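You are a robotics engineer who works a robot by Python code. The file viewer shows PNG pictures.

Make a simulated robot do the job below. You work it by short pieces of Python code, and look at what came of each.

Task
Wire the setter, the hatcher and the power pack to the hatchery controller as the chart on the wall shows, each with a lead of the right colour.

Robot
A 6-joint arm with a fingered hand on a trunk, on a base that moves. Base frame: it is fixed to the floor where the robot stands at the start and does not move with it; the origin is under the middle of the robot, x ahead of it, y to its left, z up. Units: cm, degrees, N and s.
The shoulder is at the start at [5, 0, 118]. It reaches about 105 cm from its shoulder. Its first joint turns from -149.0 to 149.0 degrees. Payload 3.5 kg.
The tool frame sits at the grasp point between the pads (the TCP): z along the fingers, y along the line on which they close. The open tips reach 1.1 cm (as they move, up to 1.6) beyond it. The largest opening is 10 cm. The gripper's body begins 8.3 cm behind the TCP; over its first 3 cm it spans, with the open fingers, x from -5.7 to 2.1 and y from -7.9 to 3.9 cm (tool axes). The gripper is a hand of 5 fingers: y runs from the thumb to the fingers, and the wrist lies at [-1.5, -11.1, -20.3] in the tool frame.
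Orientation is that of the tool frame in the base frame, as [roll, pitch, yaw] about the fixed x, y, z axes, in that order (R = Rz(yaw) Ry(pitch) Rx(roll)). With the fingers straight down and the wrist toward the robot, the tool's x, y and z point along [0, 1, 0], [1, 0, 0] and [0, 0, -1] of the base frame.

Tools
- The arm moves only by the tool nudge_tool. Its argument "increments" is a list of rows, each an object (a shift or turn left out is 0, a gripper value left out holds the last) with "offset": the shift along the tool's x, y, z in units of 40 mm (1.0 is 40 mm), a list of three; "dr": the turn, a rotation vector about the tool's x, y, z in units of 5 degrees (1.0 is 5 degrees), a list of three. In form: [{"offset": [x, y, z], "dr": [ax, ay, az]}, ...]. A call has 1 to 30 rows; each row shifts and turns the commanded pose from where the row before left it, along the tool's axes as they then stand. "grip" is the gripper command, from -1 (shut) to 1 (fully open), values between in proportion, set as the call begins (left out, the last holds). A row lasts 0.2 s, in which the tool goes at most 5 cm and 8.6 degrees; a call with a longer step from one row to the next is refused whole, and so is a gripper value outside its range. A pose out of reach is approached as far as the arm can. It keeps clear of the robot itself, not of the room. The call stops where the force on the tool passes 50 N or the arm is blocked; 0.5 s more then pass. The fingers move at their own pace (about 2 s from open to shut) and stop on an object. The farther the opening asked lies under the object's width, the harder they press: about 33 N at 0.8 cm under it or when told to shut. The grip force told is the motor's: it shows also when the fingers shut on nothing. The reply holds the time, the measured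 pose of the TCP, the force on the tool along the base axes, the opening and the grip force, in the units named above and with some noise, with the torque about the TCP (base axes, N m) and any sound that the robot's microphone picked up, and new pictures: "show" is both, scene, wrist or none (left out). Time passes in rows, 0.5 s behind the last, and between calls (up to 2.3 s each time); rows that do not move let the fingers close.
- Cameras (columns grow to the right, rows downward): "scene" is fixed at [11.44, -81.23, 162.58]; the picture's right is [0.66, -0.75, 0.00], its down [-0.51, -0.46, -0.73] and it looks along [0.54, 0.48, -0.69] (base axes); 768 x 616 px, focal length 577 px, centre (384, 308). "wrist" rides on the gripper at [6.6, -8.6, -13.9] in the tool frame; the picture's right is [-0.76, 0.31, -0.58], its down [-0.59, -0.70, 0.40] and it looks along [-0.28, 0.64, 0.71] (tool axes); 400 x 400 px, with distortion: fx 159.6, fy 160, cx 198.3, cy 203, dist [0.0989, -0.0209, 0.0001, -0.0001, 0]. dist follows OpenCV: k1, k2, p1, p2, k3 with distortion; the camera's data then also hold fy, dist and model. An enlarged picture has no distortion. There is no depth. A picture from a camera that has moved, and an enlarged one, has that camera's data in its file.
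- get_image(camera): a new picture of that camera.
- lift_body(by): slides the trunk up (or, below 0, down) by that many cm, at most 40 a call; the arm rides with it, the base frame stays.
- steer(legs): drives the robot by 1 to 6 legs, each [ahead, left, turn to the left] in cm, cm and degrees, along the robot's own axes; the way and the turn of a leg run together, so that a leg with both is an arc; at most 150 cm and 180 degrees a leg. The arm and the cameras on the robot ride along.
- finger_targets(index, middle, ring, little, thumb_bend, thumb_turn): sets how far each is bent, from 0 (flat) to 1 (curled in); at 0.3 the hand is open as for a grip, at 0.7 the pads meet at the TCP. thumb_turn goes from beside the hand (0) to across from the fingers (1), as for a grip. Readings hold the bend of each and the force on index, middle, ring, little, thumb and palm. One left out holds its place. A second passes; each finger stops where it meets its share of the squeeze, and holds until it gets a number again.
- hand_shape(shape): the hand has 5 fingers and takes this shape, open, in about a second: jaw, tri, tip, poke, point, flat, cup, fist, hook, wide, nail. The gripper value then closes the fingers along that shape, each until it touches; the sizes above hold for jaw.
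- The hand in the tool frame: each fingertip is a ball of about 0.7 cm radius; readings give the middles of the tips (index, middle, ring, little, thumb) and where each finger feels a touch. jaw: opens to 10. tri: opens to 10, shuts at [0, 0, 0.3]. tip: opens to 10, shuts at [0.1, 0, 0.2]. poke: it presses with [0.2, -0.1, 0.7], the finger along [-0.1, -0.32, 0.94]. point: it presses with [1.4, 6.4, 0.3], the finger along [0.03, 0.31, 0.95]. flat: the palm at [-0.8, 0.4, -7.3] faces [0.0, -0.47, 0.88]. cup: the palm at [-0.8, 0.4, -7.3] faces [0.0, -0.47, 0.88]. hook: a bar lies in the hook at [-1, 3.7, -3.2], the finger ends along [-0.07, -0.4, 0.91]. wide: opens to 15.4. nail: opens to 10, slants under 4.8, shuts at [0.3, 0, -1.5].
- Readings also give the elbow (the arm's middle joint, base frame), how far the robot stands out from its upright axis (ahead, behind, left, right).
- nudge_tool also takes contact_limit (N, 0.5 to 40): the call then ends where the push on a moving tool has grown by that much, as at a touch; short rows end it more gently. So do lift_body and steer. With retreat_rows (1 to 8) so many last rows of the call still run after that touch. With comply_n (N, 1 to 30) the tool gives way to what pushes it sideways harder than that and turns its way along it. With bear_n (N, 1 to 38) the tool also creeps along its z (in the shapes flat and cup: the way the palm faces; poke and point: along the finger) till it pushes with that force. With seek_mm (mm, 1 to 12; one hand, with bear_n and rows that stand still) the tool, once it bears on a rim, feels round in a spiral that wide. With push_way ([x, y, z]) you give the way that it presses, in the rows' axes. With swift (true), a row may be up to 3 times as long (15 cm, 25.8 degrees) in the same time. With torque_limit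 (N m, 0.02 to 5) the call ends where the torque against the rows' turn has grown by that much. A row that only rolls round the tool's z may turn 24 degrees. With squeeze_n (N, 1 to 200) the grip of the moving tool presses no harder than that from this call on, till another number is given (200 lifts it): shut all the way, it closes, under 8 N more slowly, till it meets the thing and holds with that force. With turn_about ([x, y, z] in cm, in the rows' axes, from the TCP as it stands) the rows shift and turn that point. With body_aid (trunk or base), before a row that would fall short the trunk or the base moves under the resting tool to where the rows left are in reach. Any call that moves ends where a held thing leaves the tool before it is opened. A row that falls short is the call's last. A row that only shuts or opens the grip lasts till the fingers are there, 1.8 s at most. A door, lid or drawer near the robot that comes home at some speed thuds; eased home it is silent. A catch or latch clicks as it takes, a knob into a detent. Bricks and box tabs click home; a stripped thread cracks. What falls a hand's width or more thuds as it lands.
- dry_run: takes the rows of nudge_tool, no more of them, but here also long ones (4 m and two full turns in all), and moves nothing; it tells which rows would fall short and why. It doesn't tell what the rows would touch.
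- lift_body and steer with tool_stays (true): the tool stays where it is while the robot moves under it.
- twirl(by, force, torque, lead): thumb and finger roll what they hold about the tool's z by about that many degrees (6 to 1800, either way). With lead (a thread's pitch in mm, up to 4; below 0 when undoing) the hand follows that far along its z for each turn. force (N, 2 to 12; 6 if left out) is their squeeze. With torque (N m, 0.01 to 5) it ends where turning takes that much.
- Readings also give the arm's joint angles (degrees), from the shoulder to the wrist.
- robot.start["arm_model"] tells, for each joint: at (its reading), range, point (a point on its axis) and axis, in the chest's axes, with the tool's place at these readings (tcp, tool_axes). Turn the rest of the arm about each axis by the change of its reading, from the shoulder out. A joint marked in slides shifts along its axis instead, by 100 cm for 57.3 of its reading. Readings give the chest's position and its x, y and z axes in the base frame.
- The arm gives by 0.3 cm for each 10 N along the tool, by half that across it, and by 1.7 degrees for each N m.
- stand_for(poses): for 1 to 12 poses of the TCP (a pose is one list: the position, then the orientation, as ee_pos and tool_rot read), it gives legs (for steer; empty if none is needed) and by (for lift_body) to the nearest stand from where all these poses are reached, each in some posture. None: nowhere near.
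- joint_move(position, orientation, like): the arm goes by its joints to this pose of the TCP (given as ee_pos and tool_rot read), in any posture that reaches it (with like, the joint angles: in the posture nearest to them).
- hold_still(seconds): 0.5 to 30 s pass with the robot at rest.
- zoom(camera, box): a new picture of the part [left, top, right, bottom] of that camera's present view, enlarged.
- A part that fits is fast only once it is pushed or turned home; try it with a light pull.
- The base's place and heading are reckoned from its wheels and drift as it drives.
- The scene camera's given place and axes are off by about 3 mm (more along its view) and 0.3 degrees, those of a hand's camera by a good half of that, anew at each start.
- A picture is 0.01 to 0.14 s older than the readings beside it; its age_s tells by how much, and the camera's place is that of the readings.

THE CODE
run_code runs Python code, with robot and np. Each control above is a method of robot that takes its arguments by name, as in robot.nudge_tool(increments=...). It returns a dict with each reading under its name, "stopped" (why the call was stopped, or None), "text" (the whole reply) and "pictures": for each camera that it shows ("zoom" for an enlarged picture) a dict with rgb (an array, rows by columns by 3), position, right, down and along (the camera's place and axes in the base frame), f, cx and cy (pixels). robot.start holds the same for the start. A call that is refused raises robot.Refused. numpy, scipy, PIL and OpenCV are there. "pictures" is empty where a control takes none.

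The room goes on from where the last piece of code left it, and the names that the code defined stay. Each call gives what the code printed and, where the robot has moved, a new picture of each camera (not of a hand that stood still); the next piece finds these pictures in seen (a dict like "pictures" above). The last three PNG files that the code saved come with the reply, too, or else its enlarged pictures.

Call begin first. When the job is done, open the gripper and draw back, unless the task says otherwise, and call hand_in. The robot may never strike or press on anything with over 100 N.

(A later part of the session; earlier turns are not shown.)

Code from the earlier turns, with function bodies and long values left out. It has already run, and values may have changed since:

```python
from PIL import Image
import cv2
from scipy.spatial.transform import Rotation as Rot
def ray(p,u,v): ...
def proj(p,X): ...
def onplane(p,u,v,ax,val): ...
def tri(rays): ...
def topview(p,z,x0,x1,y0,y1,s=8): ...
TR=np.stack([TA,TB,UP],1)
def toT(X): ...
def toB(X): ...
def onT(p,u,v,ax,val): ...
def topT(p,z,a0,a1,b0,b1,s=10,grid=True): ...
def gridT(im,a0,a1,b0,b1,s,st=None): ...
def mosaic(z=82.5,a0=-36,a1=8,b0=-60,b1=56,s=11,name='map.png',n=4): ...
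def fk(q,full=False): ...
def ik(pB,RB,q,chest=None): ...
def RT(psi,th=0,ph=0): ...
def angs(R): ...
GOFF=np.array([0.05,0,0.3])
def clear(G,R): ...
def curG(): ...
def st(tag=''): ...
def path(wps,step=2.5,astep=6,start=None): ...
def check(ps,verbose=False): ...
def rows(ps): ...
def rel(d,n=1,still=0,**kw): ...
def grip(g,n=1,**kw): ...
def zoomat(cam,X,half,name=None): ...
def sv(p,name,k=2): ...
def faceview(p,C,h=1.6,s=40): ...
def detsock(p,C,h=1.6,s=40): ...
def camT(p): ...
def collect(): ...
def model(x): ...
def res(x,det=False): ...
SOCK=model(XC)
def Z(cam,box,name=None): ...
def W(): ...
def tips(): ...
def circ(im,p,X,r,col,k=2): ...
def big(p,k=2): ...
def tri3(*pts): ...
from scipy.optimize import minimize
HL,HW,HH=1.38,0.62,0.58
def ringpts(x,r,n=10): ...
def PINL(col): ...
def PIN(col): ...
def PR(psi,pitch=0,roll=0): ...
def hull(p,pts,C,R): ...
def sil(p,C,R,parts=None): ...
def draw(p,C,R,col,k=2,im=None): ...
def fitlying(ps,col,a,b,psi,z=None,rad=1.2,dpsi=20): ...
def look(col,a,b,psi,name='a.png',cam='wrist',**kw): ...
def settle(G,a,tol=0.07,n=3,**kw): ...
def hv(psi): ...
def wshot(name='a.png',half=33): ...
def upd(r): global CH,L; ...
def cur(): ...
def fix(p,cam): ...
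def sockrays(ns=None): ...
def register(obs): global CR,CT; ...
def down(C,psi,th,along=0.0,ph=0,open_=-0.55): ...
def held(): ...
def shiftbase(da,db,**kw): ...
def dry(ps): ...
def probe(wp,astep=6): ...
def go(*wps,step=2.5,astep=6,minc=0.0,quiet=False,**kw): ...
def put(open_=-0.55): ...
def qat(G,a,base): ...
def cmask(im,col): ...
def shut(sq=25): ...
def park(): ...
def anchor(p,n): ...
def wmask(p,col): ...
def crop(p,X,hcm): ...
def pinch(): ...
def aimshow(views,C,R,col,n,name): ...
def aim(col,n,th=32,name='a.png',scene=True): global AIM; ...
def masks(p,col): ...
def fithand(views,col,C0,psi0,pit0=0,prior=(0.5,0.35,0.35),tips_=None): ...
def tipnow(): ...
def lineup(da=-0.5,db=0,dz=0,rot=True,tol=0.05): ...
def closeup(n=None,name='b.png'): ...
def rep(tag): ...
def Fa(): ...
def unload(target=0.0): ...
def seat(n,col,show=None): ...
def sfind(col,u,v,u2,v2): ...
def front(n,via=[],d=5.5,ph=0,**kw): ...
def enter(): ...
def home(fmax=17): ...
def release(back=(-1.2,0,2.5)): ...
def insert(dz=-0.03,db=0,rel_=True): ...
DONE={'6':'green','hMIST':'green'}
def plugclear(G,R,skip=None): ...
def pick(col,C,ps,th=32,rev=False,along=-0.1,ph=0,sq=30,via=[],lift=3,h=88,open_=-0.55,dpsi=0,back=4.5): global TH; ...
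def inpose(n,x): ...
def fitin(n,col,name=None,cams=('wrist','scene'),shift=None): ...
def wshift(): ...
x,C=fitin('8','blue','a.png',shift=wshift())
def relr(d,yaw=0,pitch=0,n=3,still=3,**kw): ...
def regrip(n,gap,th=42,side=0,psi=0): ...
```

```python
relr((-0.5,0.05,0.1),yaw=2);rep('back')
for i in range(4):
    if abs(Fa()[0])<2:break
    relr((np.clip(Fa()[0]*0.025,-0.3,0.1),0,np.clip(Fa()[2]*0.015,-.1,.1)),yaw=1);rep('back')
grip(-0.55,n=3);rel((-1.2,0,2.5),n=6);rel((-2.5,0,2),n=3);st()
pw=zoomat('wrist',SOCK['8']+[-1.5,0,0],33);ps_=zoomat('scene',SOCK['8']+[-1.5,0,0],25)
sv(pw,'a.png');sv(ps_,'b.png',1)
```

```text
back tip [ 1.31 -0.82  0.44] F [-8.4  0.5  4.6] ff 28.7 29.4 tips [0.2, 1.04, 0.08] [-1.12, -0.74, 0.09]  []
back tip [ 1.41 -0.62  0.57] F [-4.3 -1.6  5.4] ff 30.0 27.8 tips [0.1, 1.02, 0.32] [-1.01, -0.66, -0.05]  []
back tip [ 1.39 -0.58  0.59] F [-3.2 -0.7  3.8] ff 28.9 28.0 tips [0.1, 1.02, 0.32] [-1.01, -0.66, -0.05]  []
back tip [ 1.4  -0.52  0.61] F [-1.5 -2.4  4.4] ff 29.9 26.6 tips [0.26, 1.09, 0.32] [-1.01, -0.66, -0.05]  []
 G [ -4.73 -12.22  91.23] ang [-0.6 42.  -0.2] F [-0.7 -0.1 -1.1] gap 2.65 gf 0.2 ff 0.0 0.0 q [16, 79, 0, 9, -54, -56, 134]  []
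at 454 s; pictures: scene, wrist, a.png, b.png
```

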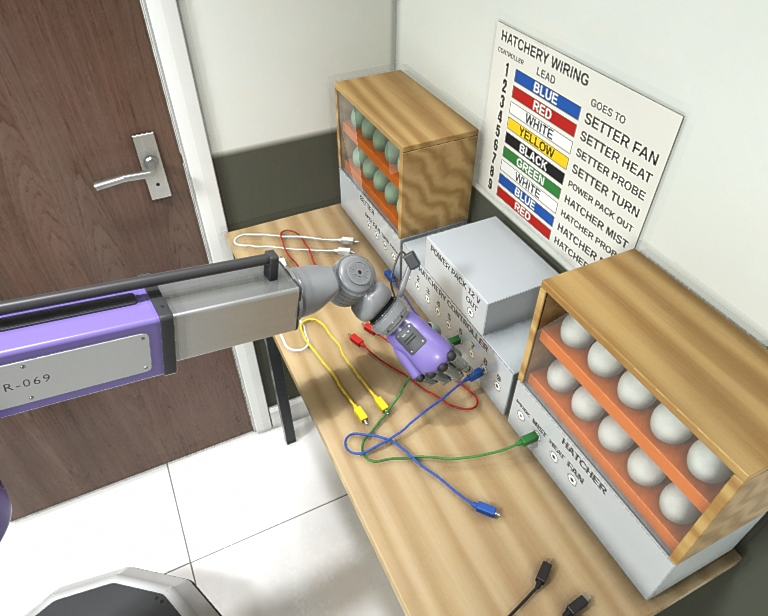

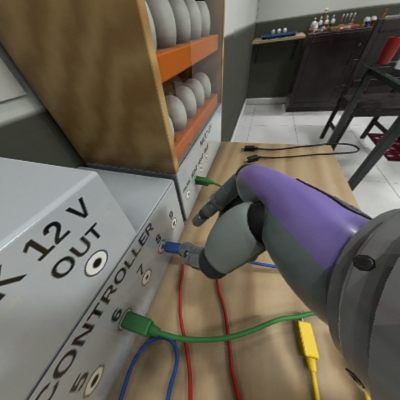

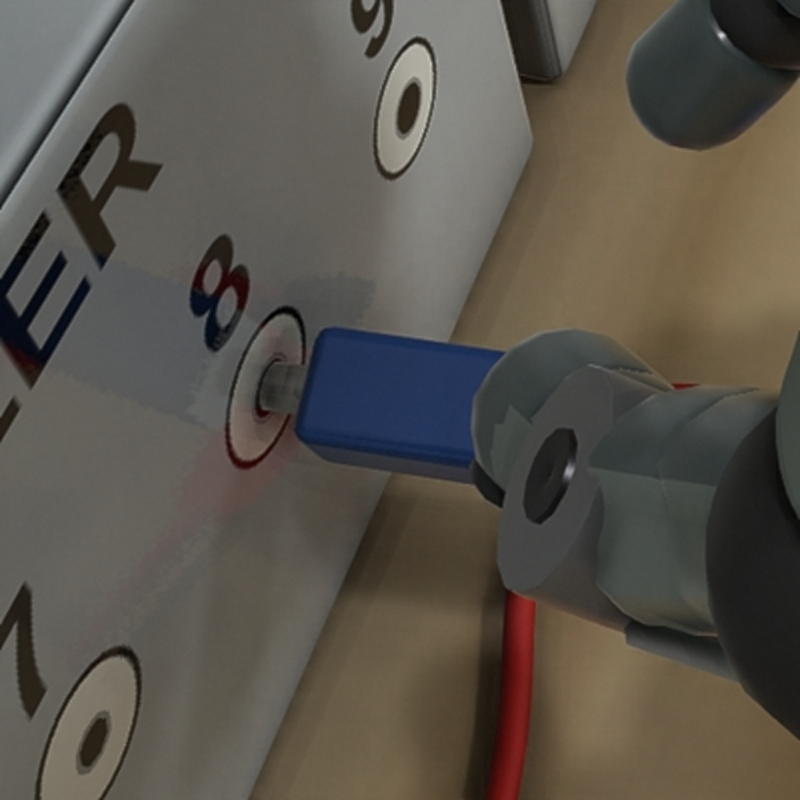

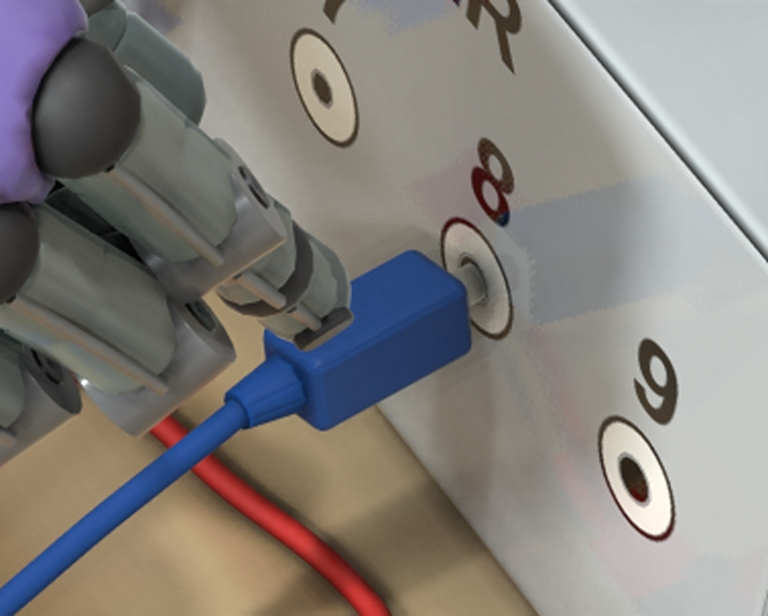

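```python
def anchor2(p,ns):
    A=np.zeros((3,3));b=np.zeros(3);o=toT(p['position']);k=0
    for n in ns:
        try:D=detsock(p,SOCK[n])
        except Exception:D=None
        if D is None:continue
        d=(D-o)/np.linalg.norm(D-o);M=np.eye(3)-np.outer(d,d);A+=M;b+=M@(SOCK[n]-o);k+=1
        b-=0
    if not k:return p,None
    s=np.linalg.solve(A+0.05*np.eye(3),b);q=dict(p);q['position']=p['position']+TR@s;return q,s
def fitin(n,col,name=None,cams=('wrist','scene'),nb=None):
    X=SOCK[n]+[-1.5,0,0];vs=[]
    for cam in cams:
        p=zoomat(cam,X,33 if cam=='wrist' else 50)
        if cam=='wrist':
            nb=nb or [m for m in SOCK if m!=n and m not in DONE and np.linalg.norm(SOCK[m]-SOCK[n])<9]
            s=anchor2(zoomat(cam,SOCK[n],75),nb)[1];print('anchor',s)
            if s is not None:p['position']=p['position']+TR@s
        vs.append(crop(p,X,2.8))
    ms=[masks(p,col)[0] for p in vs];sc=[(p['f']/np.linalg.norm(toB(X)-p['position']))**2 for p in vs]
    def f(x):
        C,R=inpose(n,x)
        return -sum((sil(p,C,R).astype(np.float32)*m).sum()/255/k for p,m,k in zip(vs,ms,sc))+0.05*np.sum(x[1:]**2)
    x=np.array([0.2,0,0,0])
    for s_ in(0.25,0.08): x=minimize(f,x,method='Nelder-Mead',options=dict(initial_simplex=x+np.r_[np.zeros((1,4)),np.eye(4)*s_],xatol=0.004,fatol=2e-4)).x
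    C,R=inpose(n,x)
    if name:
        ims=[]
        for p in vs:
            k=450/p['rgb'].shape[0];im=cv2.resize(p['rgb'],None,fx=k,fy=k,interpolation=cv2.INTER_CUBIC);ims.append(draw(p,C,R,col,k,im))
        Image.fromarray(np.concatenate(ims,1)).save(name)
    print('in',n,'gap %.2f yaw %.1f pitch %.1f roll %.0f'%(x[0],x[1]*20,x[2]*20,x[3]*20));return x,C
go(((-8,-12,92),(0,32,0)),quiet=True)
x,C=fitin('8','blue','a.png',nb=['7','9']);print(C)
x_,C_=fitin('6','green','b.png',nb=['7','5'])
```

```text
anchor [ 0.13 -0.09  0.17]
in 8 gap 0.54 yaw 7.0 pitch 2.1 roll -12
[ -1.76 -12.23  86.3 ]
anchor [ 0.09 -0.05  0.19]
in 6 gap 0.01 yaw -0.7 pitch 0.6 roll 2
at 455 s; pictures: scene, wrist, a.png, b.png
```

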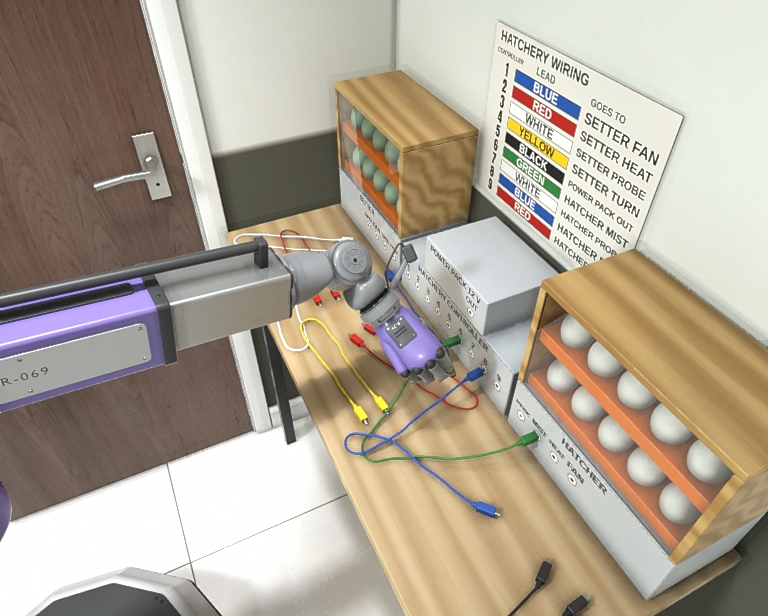

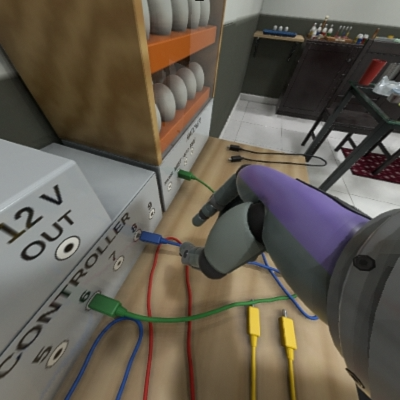

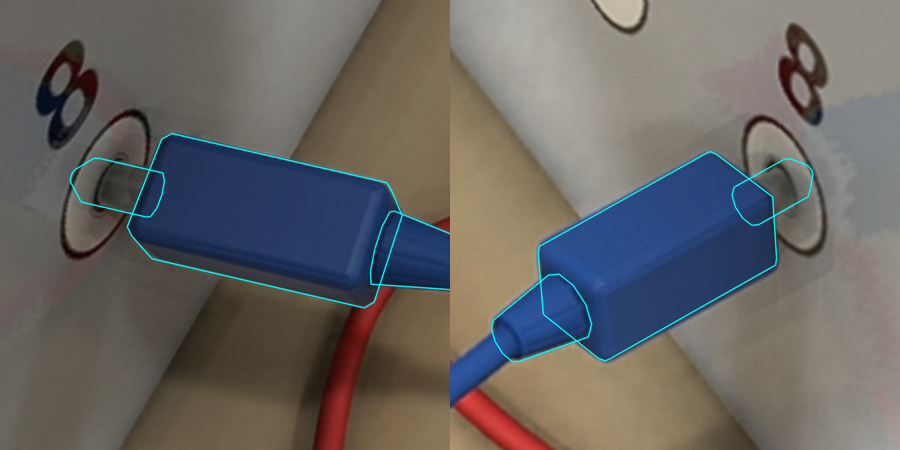

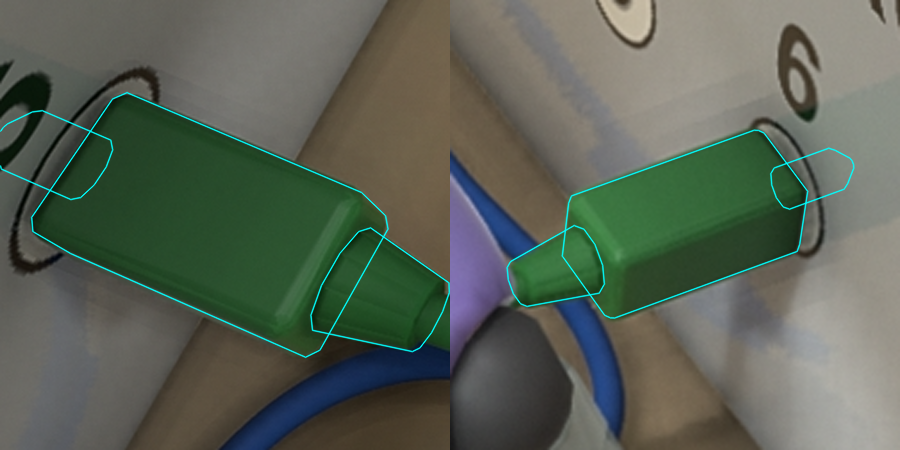

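```python
def regrip(n,C,th=34,psi=0,ph=0):
    G=np.array(C)+[0.0,0.05,0.5]
    grip(-0.58);go((G+[-1.5,0,3],(psi,th,ph)),(G,(psi,th,ph)),step=0.7,astep=3,contact_limit=6)
    shut(30)
def swing(yaw=0,pitch=0,d=(0,0,0),r=1.8,**kw):
    relr(np.array(d,float)+[0,-r*np.radians(yaw),-r*np.radians(pitch)],yaw=yaw,pitch=pitch,**kw)
def rp(tag): print(tag,'G-S',curG()[0]-SOCK[AIM['n']],'F',Fa().round(1),'M',(np.array(L['moment'])@TR).round(2),'ff',L['finger forces'][0],L['finger forces'][4],'tips',L['fingertips'][0],L['fingertips'][4],(L['stopped'] or '')[:30])
regrip('8',C,psi=6,ph=-5);rp('regrip')
for i in range(3):
    swing(yaw=-3);rp('swing')
x,C=fitin('8','blue','a.png',nb=['7','9'])
```

```text
go G [ -1.85 -12.12  87.06] ang [ 6.5 34.1 -5.2] F [ 0.2 -0.3  0.3] gap 2.0 gf 0.1 ff 0.0 0.0 q [16, 76, 0, 11, -54, -55, 124]  []
shut G [ -1.91 -12.    87.19] ang [ 6.5 34.1 -5.2] F [0.2 0.5 0.2] gap 1.49 gf 30.0 ff 25.0 26.3 q [16, 76, 0, 11, -54, -55, 124]  []
  tips [0.16, 1.2, 0.32] [0.06, -0.97, 0.11]
regrip G-S [-2.06 -0.01  0.82] F [0.2 0.5 0.2] M [-0.06 -0.04 -0.02] ff 25.0 26.3 tips [0.16, 1.2, 0.32] [0.06, -0.97, 0.11] 
swing G-S [-2.03  0.02  0.8 ] F [-0.4  2.1  0.4] M [ 0.    0.   -0.02] ff 24.9 27.1 tips [0.16, 1.2, 0.32] [0.06, -0.97, 0.11] 
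swing G-S [-2.02  0.05  0.67] F [-0.9  2.   0.2] M [ 0.03 -0.01  0.05] ff 25.0 27.4 tips [0.16, 1.2, 0.32] [-0.13, -0.96, 0.1] 
swing G-S [-2.04  0.11  0.74] F [-2.   1.4  0.4] M [ 0.04 -0.01  0.04] ff 25.4 27.1 tips [0.16, 1.2, 0.32] [0.0, -0.91, 0.11] 
anchor [ 0.03 -0.05  0.03]
in 8 gap 0.54 yaw 6.3 pitch -1.2 roll -2
at 466 s; pictures: scene, wrist, a.png
```

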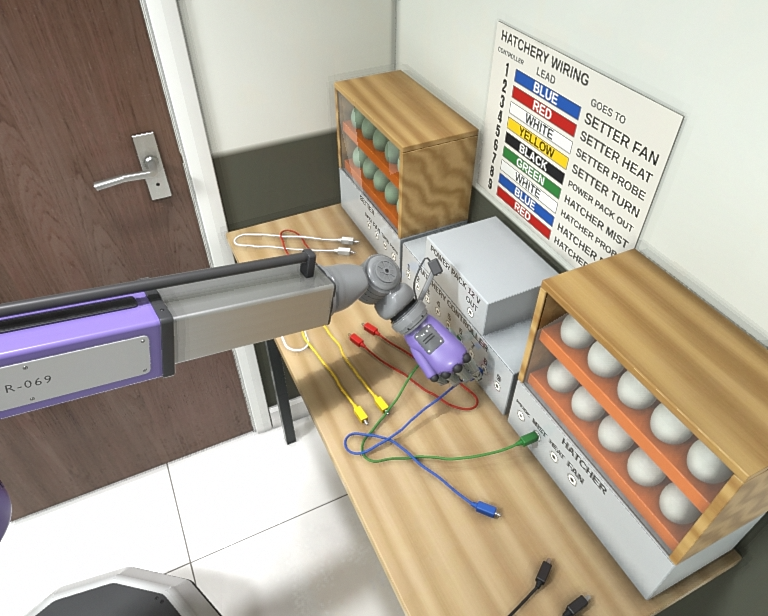

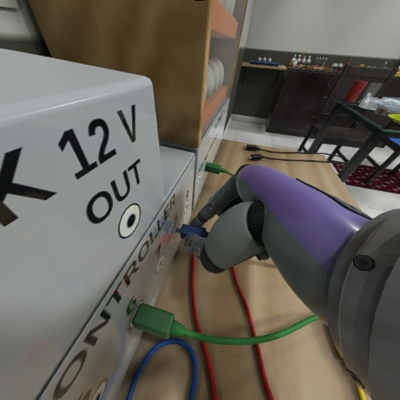

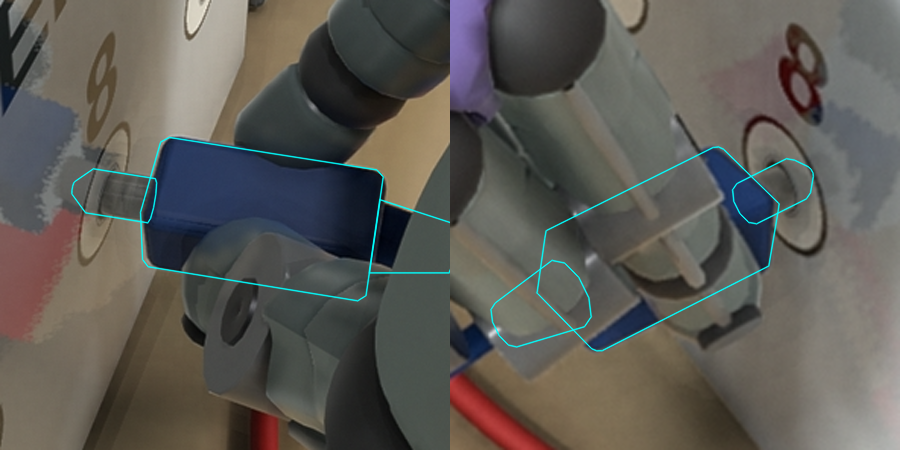

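```python
for i in range(6):
    relr((0,0.1,0),n=2);rp('left')
    if Fa()[1]<-4.5:break
x,C=fitin('8','blue','a.png',nb=['7','9'])
```

```text
left G-S [-1.99  0.17  0.72] F [-2.2  0.4  0.2] M [-0.02 -0.01  0.  ] ff 25.8 26.0 tips [0.08, 1.32, 0.29] [0.0, -0.91, 0.11] 
left G-S [-1.99  0.18  0.72] F [-2.3  0.5  0.1] M [0.01 0.   0.  ] ff 25.1 25.5 tips [0.12, 1.23, 0.29] [0.0, -0.91, 0.11] 
left G-S [-2.03  0.34  0.8 ] F [-2.7 -0.6 -0.1] M [-0.02  0.    0.01] ff 24.8 24.5 tips [0.12, 1.23, 0.29] [0.08, -0.94, 0.12] 
left G-S [-2.03  0.36  0.73] F [-2.9 -0.4  0. ] M [ 0.01 -0.02  0.02] ff 26.2 25.1 tips [0.12, 1.23, 0.29] [0.17, -0.89, 0.12] 
left G-S [-1.94  0.58  0.69] F [-2.7 -2.8  0.2] M [-0.02 -0.01 -0.06] ff 25.6 22.5 tips [0.12, 1.23, 0.29] [0.17, -0.89, 0.12] 
left G-S [-1.95  0.63  0.7 ] F [-1.3 -3.9  0.1] M [-0.02  0.03 -0.08] ff 25.9 21.9 tips [0.12, 1.23, 0.29] [0.17, -0.89, 0.12] 
anchor None
in 8 gap 0.36 yaw -10.9 pitch 1.0 roll -0
at 473 s; pictures: scene, wrist, a.png
```

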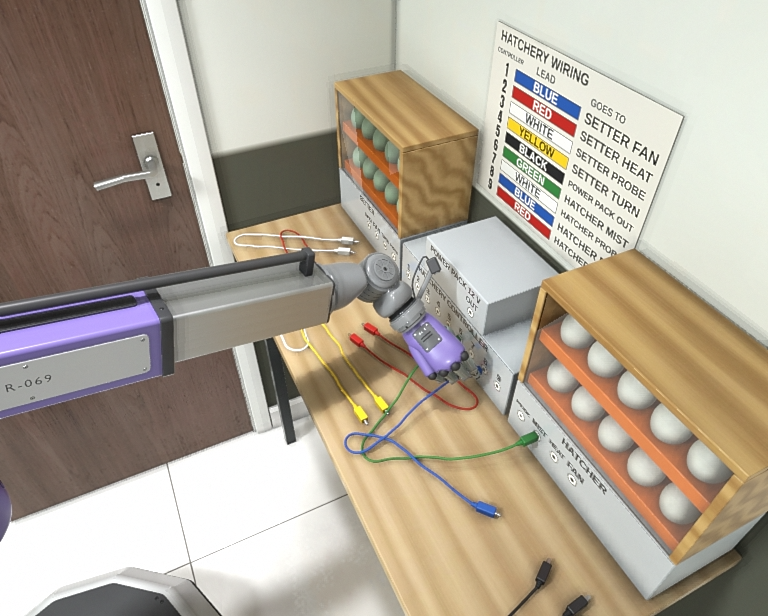

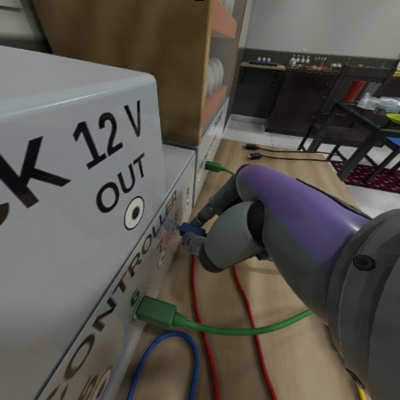

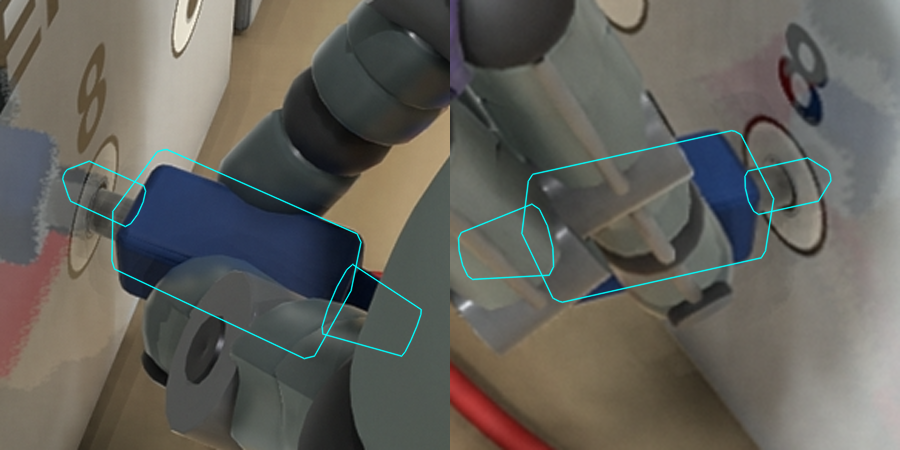

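```python
relr((0,-0.28,0),n=3);rp('mid')
for i in range(7):
    relr((0.2,0.0,-0.02),n=2);rp('push')
    if Fa()[0]<-16 or L['fingertips'][4][0]<-0.45:break
x,C=fitin('8','blue','a.png',nb=['7','9'])
```

```text
mid G-S [-1.94  0.45  0.82] F [-3.2 -0.2 -0.4] M [-0.02  0.   -0.02] ff 24.1 24.0 tips [0.12, 1.23, 0.29] [0.05, -0.9, 0.19] 
push G-S [-1.94  0.35  0.84] F [-5.4 -0.8  0.5] M [ 0.02  0.03 -0.03] ff 24.8 23.9 tips [0.12, 1.23, 0.29] [-0.08, -0.91, 0.24] 
push G-S [-1.81  0.37  0.82] F [-8.5 -2.1  1.2] M [-0.05  0.01 -0.08] ff 26.3 23.5 tips [0.12, 1.23, 0.29] [-0.08, -0.91, 0.24] 
push G-S [-1.64  0.35  0.76] F [-10.4  -2.1   1.8] M [ 0.    0.   -0.08] ff 26.5 23.8 tips [0.12, 1.23, 0.29] [-0.08, -0.91, 0.24] 
push G-S [-1.67  0.29  0.75] F [-12.5  -1.6   1.5] M [-0.03  0.01 -0.02] ff 26.2 24.3 tips [0.12, 1.23, 0.29] [-0.08, -0.91, 0.24] 
push G-S [-1.42  0.4   0.81] F [-11.   -1.8   0.9] M [-0.02 -0.01 -0.08] ff 25.4 23.0 tips [0.12, 1.23, 0.29] [-0.01, -0.93, 0.15] 
push G-S [-1.4   0.34  0.79] F [-13.8  -2.9   1.5] M [-0.04  0.   -0.03] ff 26.3 23.0 tips [0.12, 1.23, 0.29] [-0.13, -0.9, 0.25] 
push G-S [-1.35  0.32  0.81] F [-17.5  -1.9   0.3] M [ 0.01  0.   -0.06] ff 25.5 23.5 tips [0.12, 1.23, 0.29] [-0.13, -0.9, 0.25] 
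anchor None
in 8 gap -0.66 yaw 7.1 pitch 3.1 roll 6
at 482 s; pictures: scene, wrist, a.png
```

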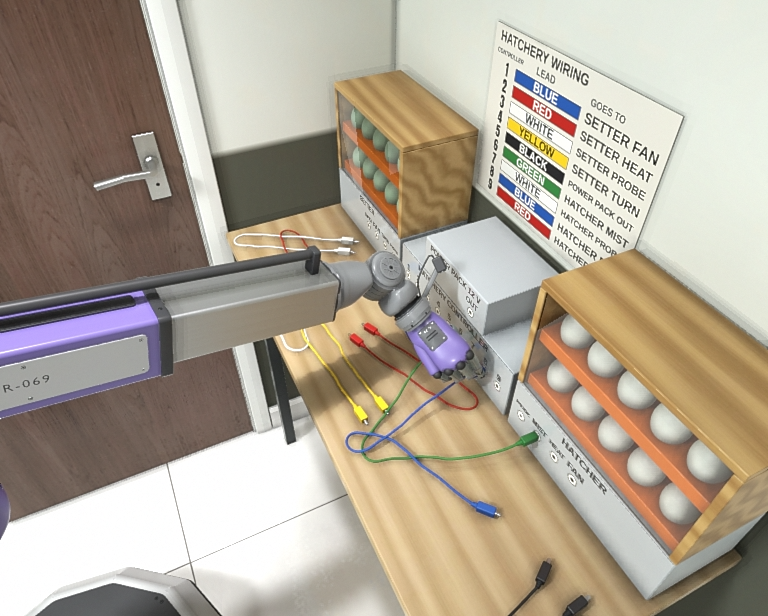

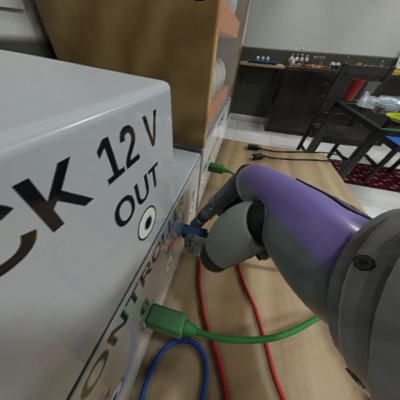

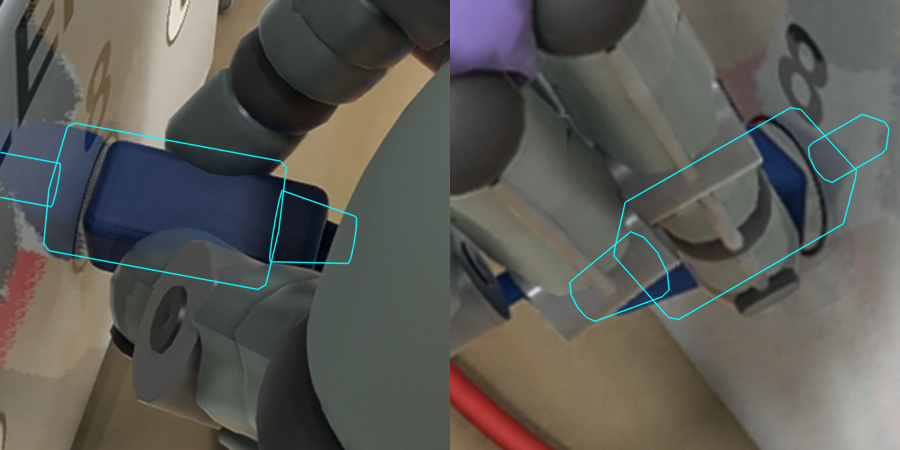

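```python
def unload(target=0.0,lat=True):
    for i in range(6):
        F=Fa();e=F-[target,0,0]
        if not lat:e[1:]=0
        if abs(e[0])<1.3 and np.abs(e[1:]).max()<2:break
        relr(np.clip(e*[0.025,0.02,0.02],-0.4,0.4),n=2)
def release(back=(-1.2,0,2.5)):
    unload(3.0);rp('pull');unload(-8,False);rp('back');unload()
    grip(-0.6,n=3);rel(back,n=6);rel((-3.5,0,2.5),n=3)
release();seat('8','blue');closeup('8')
```

```text
pull G-S [-1.63  0.27  0.6 ] F [ 4.3 -1.7  1.3] M [-0.03 -0.02  0.04] ff 25.0 23.5 tips [0.06, 1.15, 0.34] [0.29, -0.98, 0.23] 
back G-S [-1.38  0.29  0.76] F [-6.9 -1.8  0. ] M [-0.    0.01 -0.02] ff 26.8 25.0 tips [0.04, 1.08, 0.17] [0.0, -0.98, 0.17] 
seat 8 blue gap 0.01 side -0.09 roll -0
at 502 s; pictures: scene, wrist, b.png
```

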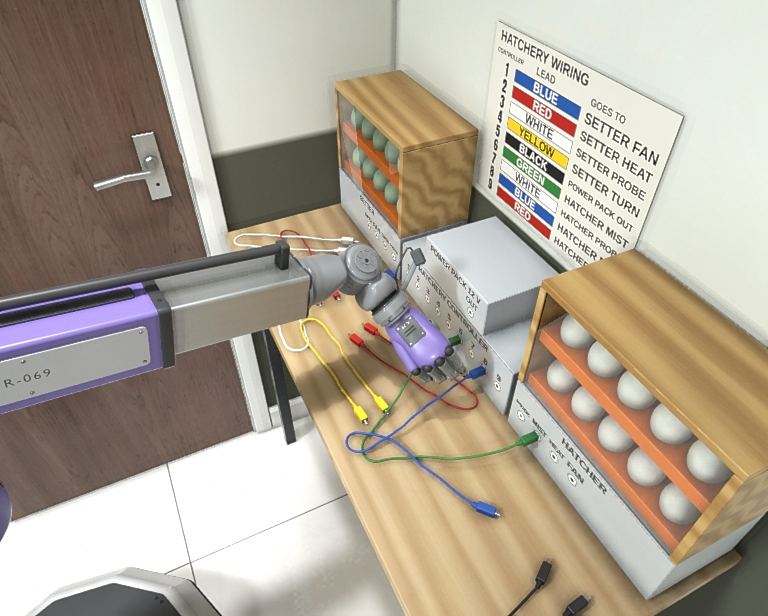

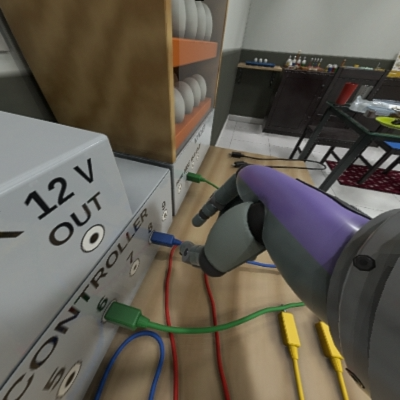

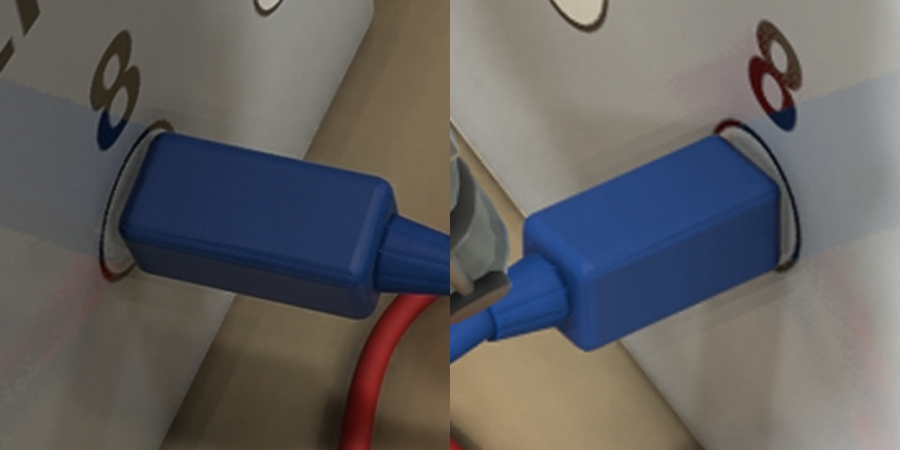

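```python
def lineup(da=-0.4,db=0,dz=-0.02,yaw_t=-1.0):
    dy=np.clip(yaw_t-AIM['an'][0],-14,14)*0.9;dp=np.clip(-AIM['an'][1],-3,8)*0.7
    dR=Rot.from_rotvec(np.radians([0,-dp,dy])).as_matrix();r=AIM['tip']-AIM['G']
    d=SOCK[AIM['n']]+[da,db,dz]-(AIM['G']+dR@r)
    relr(d*[0.4,1,1],yaw=dy,pitch=dp,n=6,still=0);relr(d*[0.6,0,0],n=6,still=1)
def enter():
    rel((1.0,0,0),n=14,contact_limit=5.5);rep('enter')
def home(fmax=17,left=0.1):
    full=PINL(AIM['col'])-HL;ds=[];x0=L['fingertips'][4][0];fix_=0
    relr((0.1,left,0),n=2)
    for i in range(16):
        F=Fa();bias=0.04 if F[1]>-0.8 else (-0.03 if F[1]<-3 else 0)
        relr((0.22,bias,-0.02 if F[2]<2 else 0.02),n=2);F=Fa();d=(tipnow()-SOCK[AIM['n']])[0];tx=L['fingertips'][4][0]-L['fingertips'][0][0]
        print('  d %.2f F'%d,F.round(1),'tx %.2f'%tx)
        if F[0]<-9 and d<0.25: print('ON RIM?');return False
        if F[0]<-fmax or tx<-0.6:
            if d>full-0.12+max(0,-tx)*0.45: return True
            if fix_>=2: print('JAMMED');return False
            fix_+=1;relr((-0.4,0.15,0),n=3);print('  eased',Fa().round(1))
        if not held() or d>full+0.8: print('SLIPPED?');return False
    return False
def insert(dz=-0.02,db=0,rel_=True,**kw):
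    lineup(dz=dz,db=db);enter()
    if home(**kw) and rel_:
        release();seat(AIM['n'],AIM['col']);DONE[AIM['n']]=AIM['col']
    closeup()
C,ps=sfind('blue',485,509,498,514)
print(clear(C+[0,0,.7],RT(ps,32)),plugclear(C+[0,0,.7],RT(ps,32)))
if pick('blue',C,ps,h=89,via=[((-12,-22,93),(-20,32))]):
    front('hFAN',via=[((-9,-34,88),(-20,32))])
    aim('blue','hFAN',th=TH,name='c.png')
```

```text
look scene blue [-11.91 -32.31  82.3 ] -50.0 fill 0.98
(np.float64(1.3), 'table', 8) ((5.5, 'hMIST', 4), (1.1, 'hMIST', 4, 10))
look wrist blue [-11.89 -32.14  82.3 ] -50.7 fill 0.91
down G [-12.24 -32.36  83.03] ang [-50.6  32.1   0.1] F [ 0.6 -0.1  2.9] gap 2.31 gf 0.2 ff 0.0 2.1 q [29, 75, 0, 14, -47, -87, 153] STOP stopped in row 11: the force on the tool changed by as much as was asked; the commanded pose now lies on the row's line, as far along as the tool got []
shut G [-12.31 -32.26  82.89] ang [-50.6  32.   -0.1] F [-0.3  0.3 -0.1] gap 0.85 gf 13.7 ff 11.9 11.9 q [29, 75, 0, 14, -47, -87, 153]  []
  tips [0.06, 1.5, 0.23] [0.12, -0.87, 0.1]
lift G [-12.28 -32.3   85.84] ang [-50.6  32.   -0.1] F [ 0.4 -0.1 -0.2] gap 0.85 gf 14.1 ff 12.0 11.9 q [29, 78, 0, 14, -47, -88, 151]  []
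held True
go G [ -5.21 -35.12  87.04] ang [-0.1 31.9 -0.2] F [ 0.2  0.4 -0.3] gap 1.5 gf 13.3 ff 12.1 12.2 q [36, 78, 0, 11, -42, -47, 108]  []
aim hFAN anchors [ 0.   -0.15 -0.53] [ 0.   -0.01 -0.01] C-pinch [ 0.14 -0.17 -0.58] ang [-10.   -4.2   0.8] tip-sock [-3.03 -0.64  0.09]
at 523 s; pictures: scene, wrist, a.png, b.png, c.png
```

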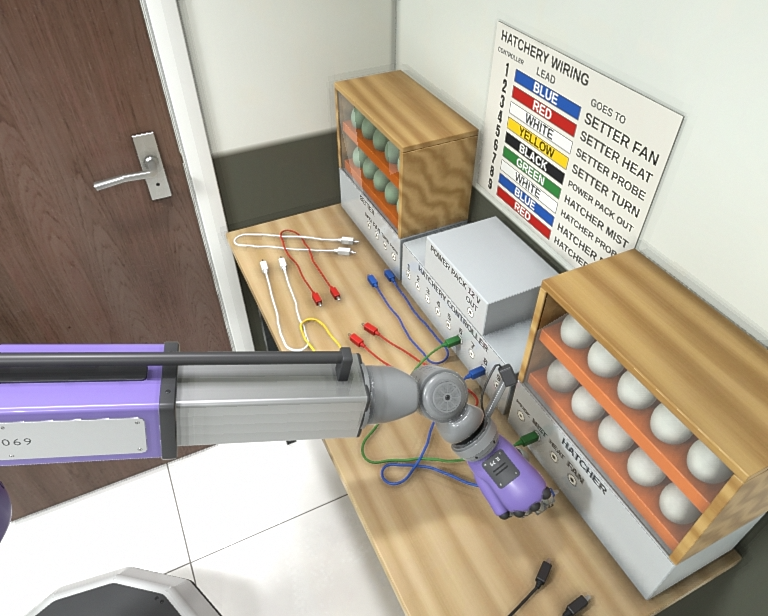

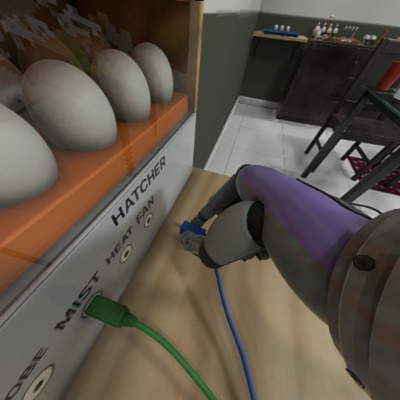

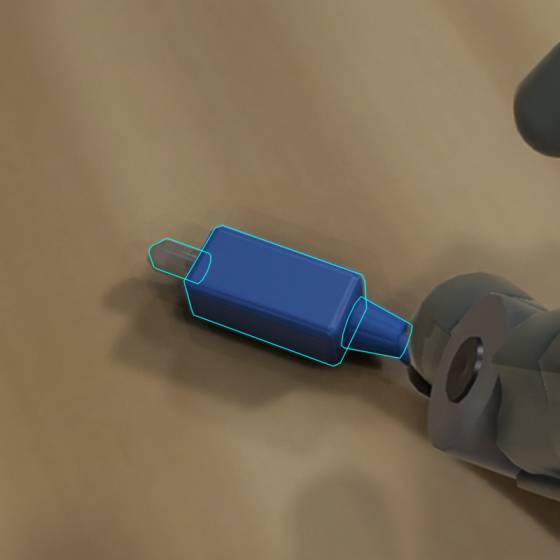

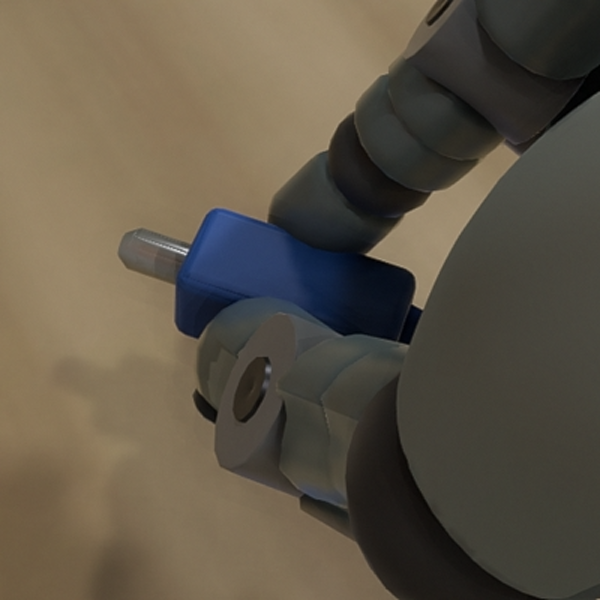

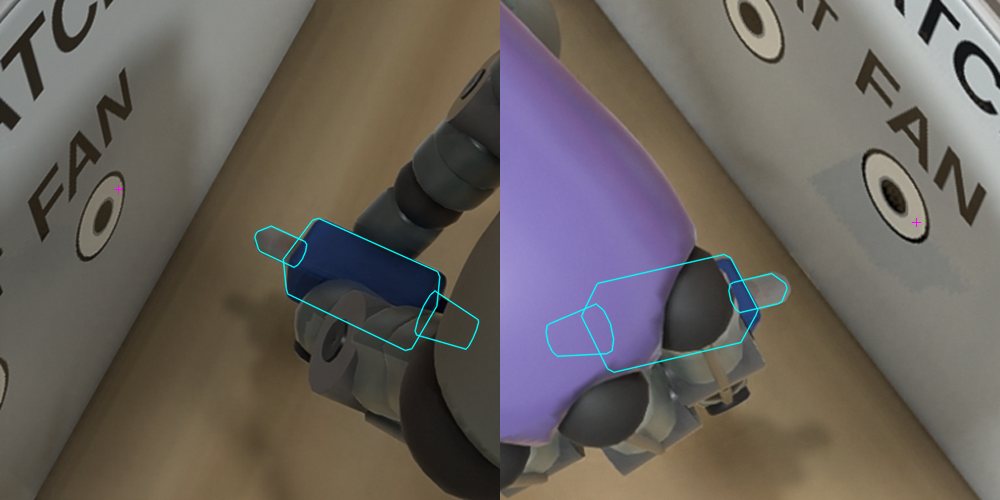

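```python
AIM['an']=(-7.5,-2.5,0)
insert()
```

```text
enter tip [ 0.36 -0.04  0.01] F [-2.8 -1.8  0.6] ff 29.4 27.6 tips [0.07, 1.44, 0.31] [0.32, -0.7, 0.21] stopped in row 12: the force on the tool []
  d 0.47 F [-6.8 -2.1  0.6] tx 0.17
  d 0.61 F [-8.4 -3.   0.9] tx -0.02
  d 0.75 F [-11.9  -2.8   1.9] tx 0.00
  d 0.76 F [-15.3  -2.1   2.6] tx 0.00
  d 1.12 F [-11.2  -2.    2.4] tx 0.02
  d 1.23 F [-13.9  -2.3   3.3] tx 0.02
  d 1.28 F [-17.7   0.2   2.5] tx -0.09
pull G-S [-1.57  0.51  0.72] F [ 2.7 -1.4 -0.2] M [-0.01 -0.02 -0.03] ff 27.7 25.9 tips [0.04, 1.44, 0.27] [0.15, -0.73, 0.24] 
back G-S [-1.46  0.45  0.79] F [-7.3 -1.1  1.7] M [ 0.03  0.   -0.11] ff 28.9 27.9 tips [0.19, 1.58, 0.35] [-0.03, -0.69, 0.21] 
seat hFAN blue gap -0.00 side -0.08 roll 5
at 554 s; pictures: scene, wrist, b.png
```

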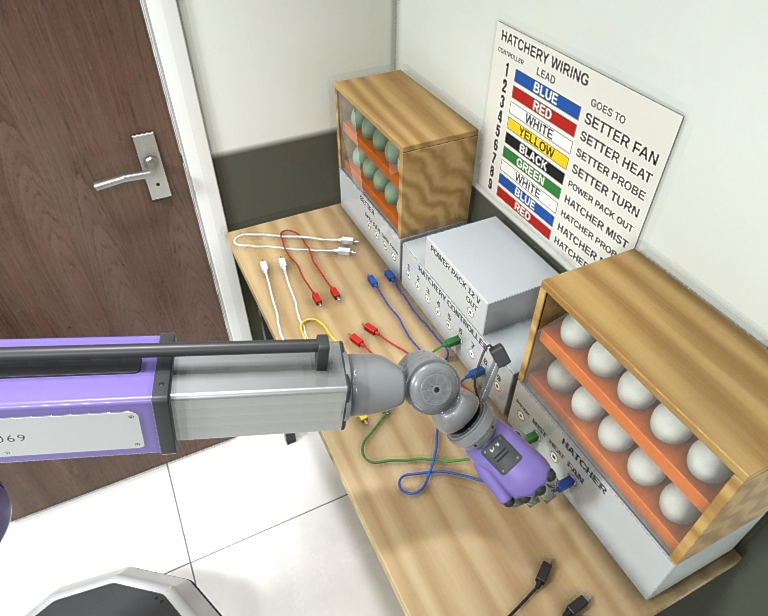

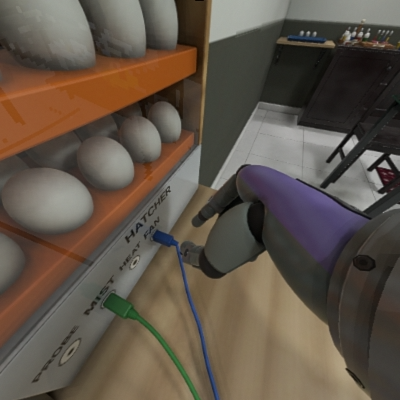

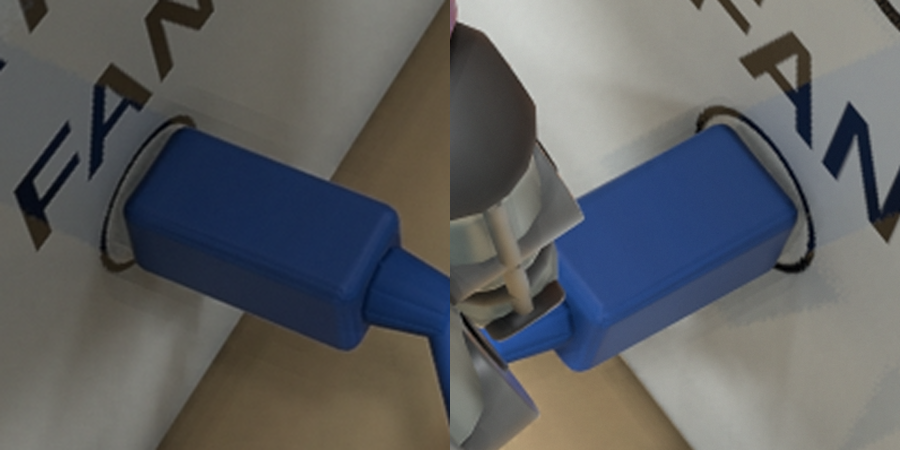

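```python
go(((-12,-25,94),(10,32)),((-14,-5,93),(70,32)),quiet=True)
C,ps=look('red',-11.7,9,114,None,cam='scene')
print(clear(C+[0,0,.7],RT(ps,32)),plugclear(C+[0,0,.7],RT(ps,32)))
if pick('red',C,ps,h=88):
    go(((-12,15,88),(100,32)),((-12,21,97),(90,32)),((-14,20,112),(80,25)),step=1.2)
    sv(zoomat('scene',(-12,3,84),110),'c.png',1)
```

```text
look scene red [-10.14  11.2   82.3 ] 65.7 fill 0.0
(np.float64(1.3), 'table', 8) ((9.8, '6', 9), (6.5, '6', 9, 11))
look wrist red [-11.58   9.02  82.3 ] 113.4 fill 0.71
Traceback (most recent call last):
  File "code65", line 4, in <module>
    if pick('red',C,ps,h=88):
       ~~~~^^^^^^^^^^^^^^^^^
  File "code52", line 9, in pick
    if np.linalg.norm(C2-C)>1.2 or abs(ps2-ps)>15: raise Exception('plug not as expected')
                                                   ^^^^^^^^^^^^^^^^^^^^^^^^^^^^^^^^^^^^^^^
Exception: plug not as expected
at 559 s; pictures: scene, wrist, a.png
```

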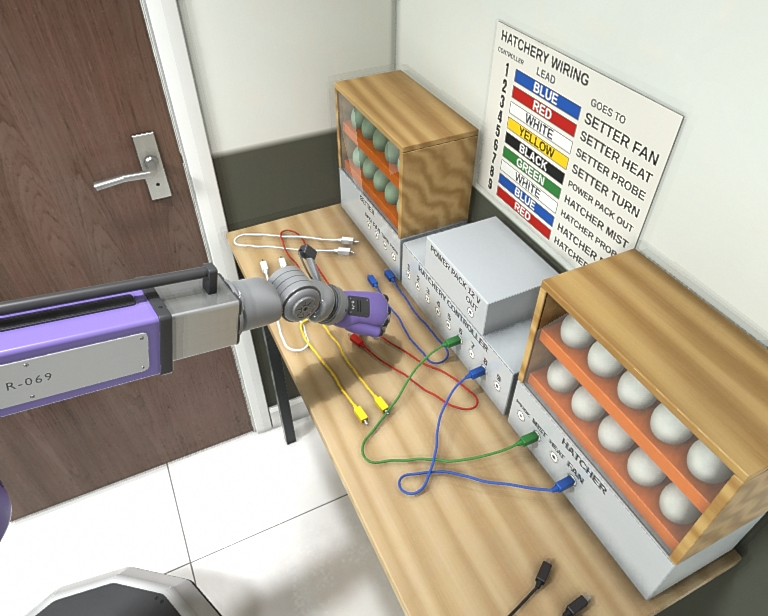

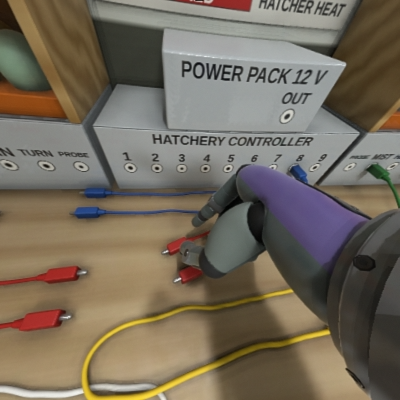

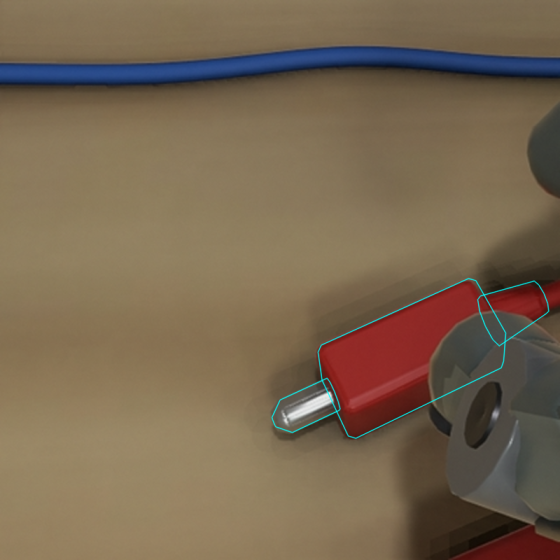

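```python
C=np.array([-11.6,9.0,82.3]);ps=113.5
if pick('red',C,ps,h=88):
    go(((-12,15,88),(100,32)),((-12,21,97),(90,32)),((-14,20,112),(80,25)),step=1.2)
    sv(zoomat('scene',(-12,3,84),110),'c.png',1)
```

```text
look wrist red [-11.59   8.94  82.3 ] 113.2 fill 0.98
down G [-11.12   8.91  82.92] ang [112.9  32.    0. ] F [-0.1  0.8  3. ] gap 2.03 gf 0.0 ff 0.0 3.2 q [21, 74, 0, 11, 49, -55, -33] STOP stopped in row 11: the force on the tool changed by as much as was asked; the commanded pose now lies on the row's line, as far along as the tool got []
shut G [-11.13   9.01  82.98] ang [113.   32.   -0.2] F [-0.4  0.4  0.2] gap 1.57 gf 13.7 ff 11.1 11.4 q [21, 74, 0, 11, 49, -55, -33]  []
  tips [0.06, 1.6, 0.3] [0.2, -0.65, 0.19]
lift G [-11.21   9.03  86.06] ang [112.9  32.   -0.2] F [ 0.  -0.5  0.1] gap 1.62 gf 13.4 ff 11.1 11.0 q [21, 77, 0, 10, 48, -56, -31]  []
held True
go G [-13.86  20.11 111.88] ang [79.9 25.   0. ] F [ 0.6  0.1 -0.3] gap 1.59 gf 13.5 ff 9.9 10.1 q [2, 102, 0, 6, -1, -58, 39]  []
at 578 s; pictures: scene, wrist, a.png, b.png, c.png
```

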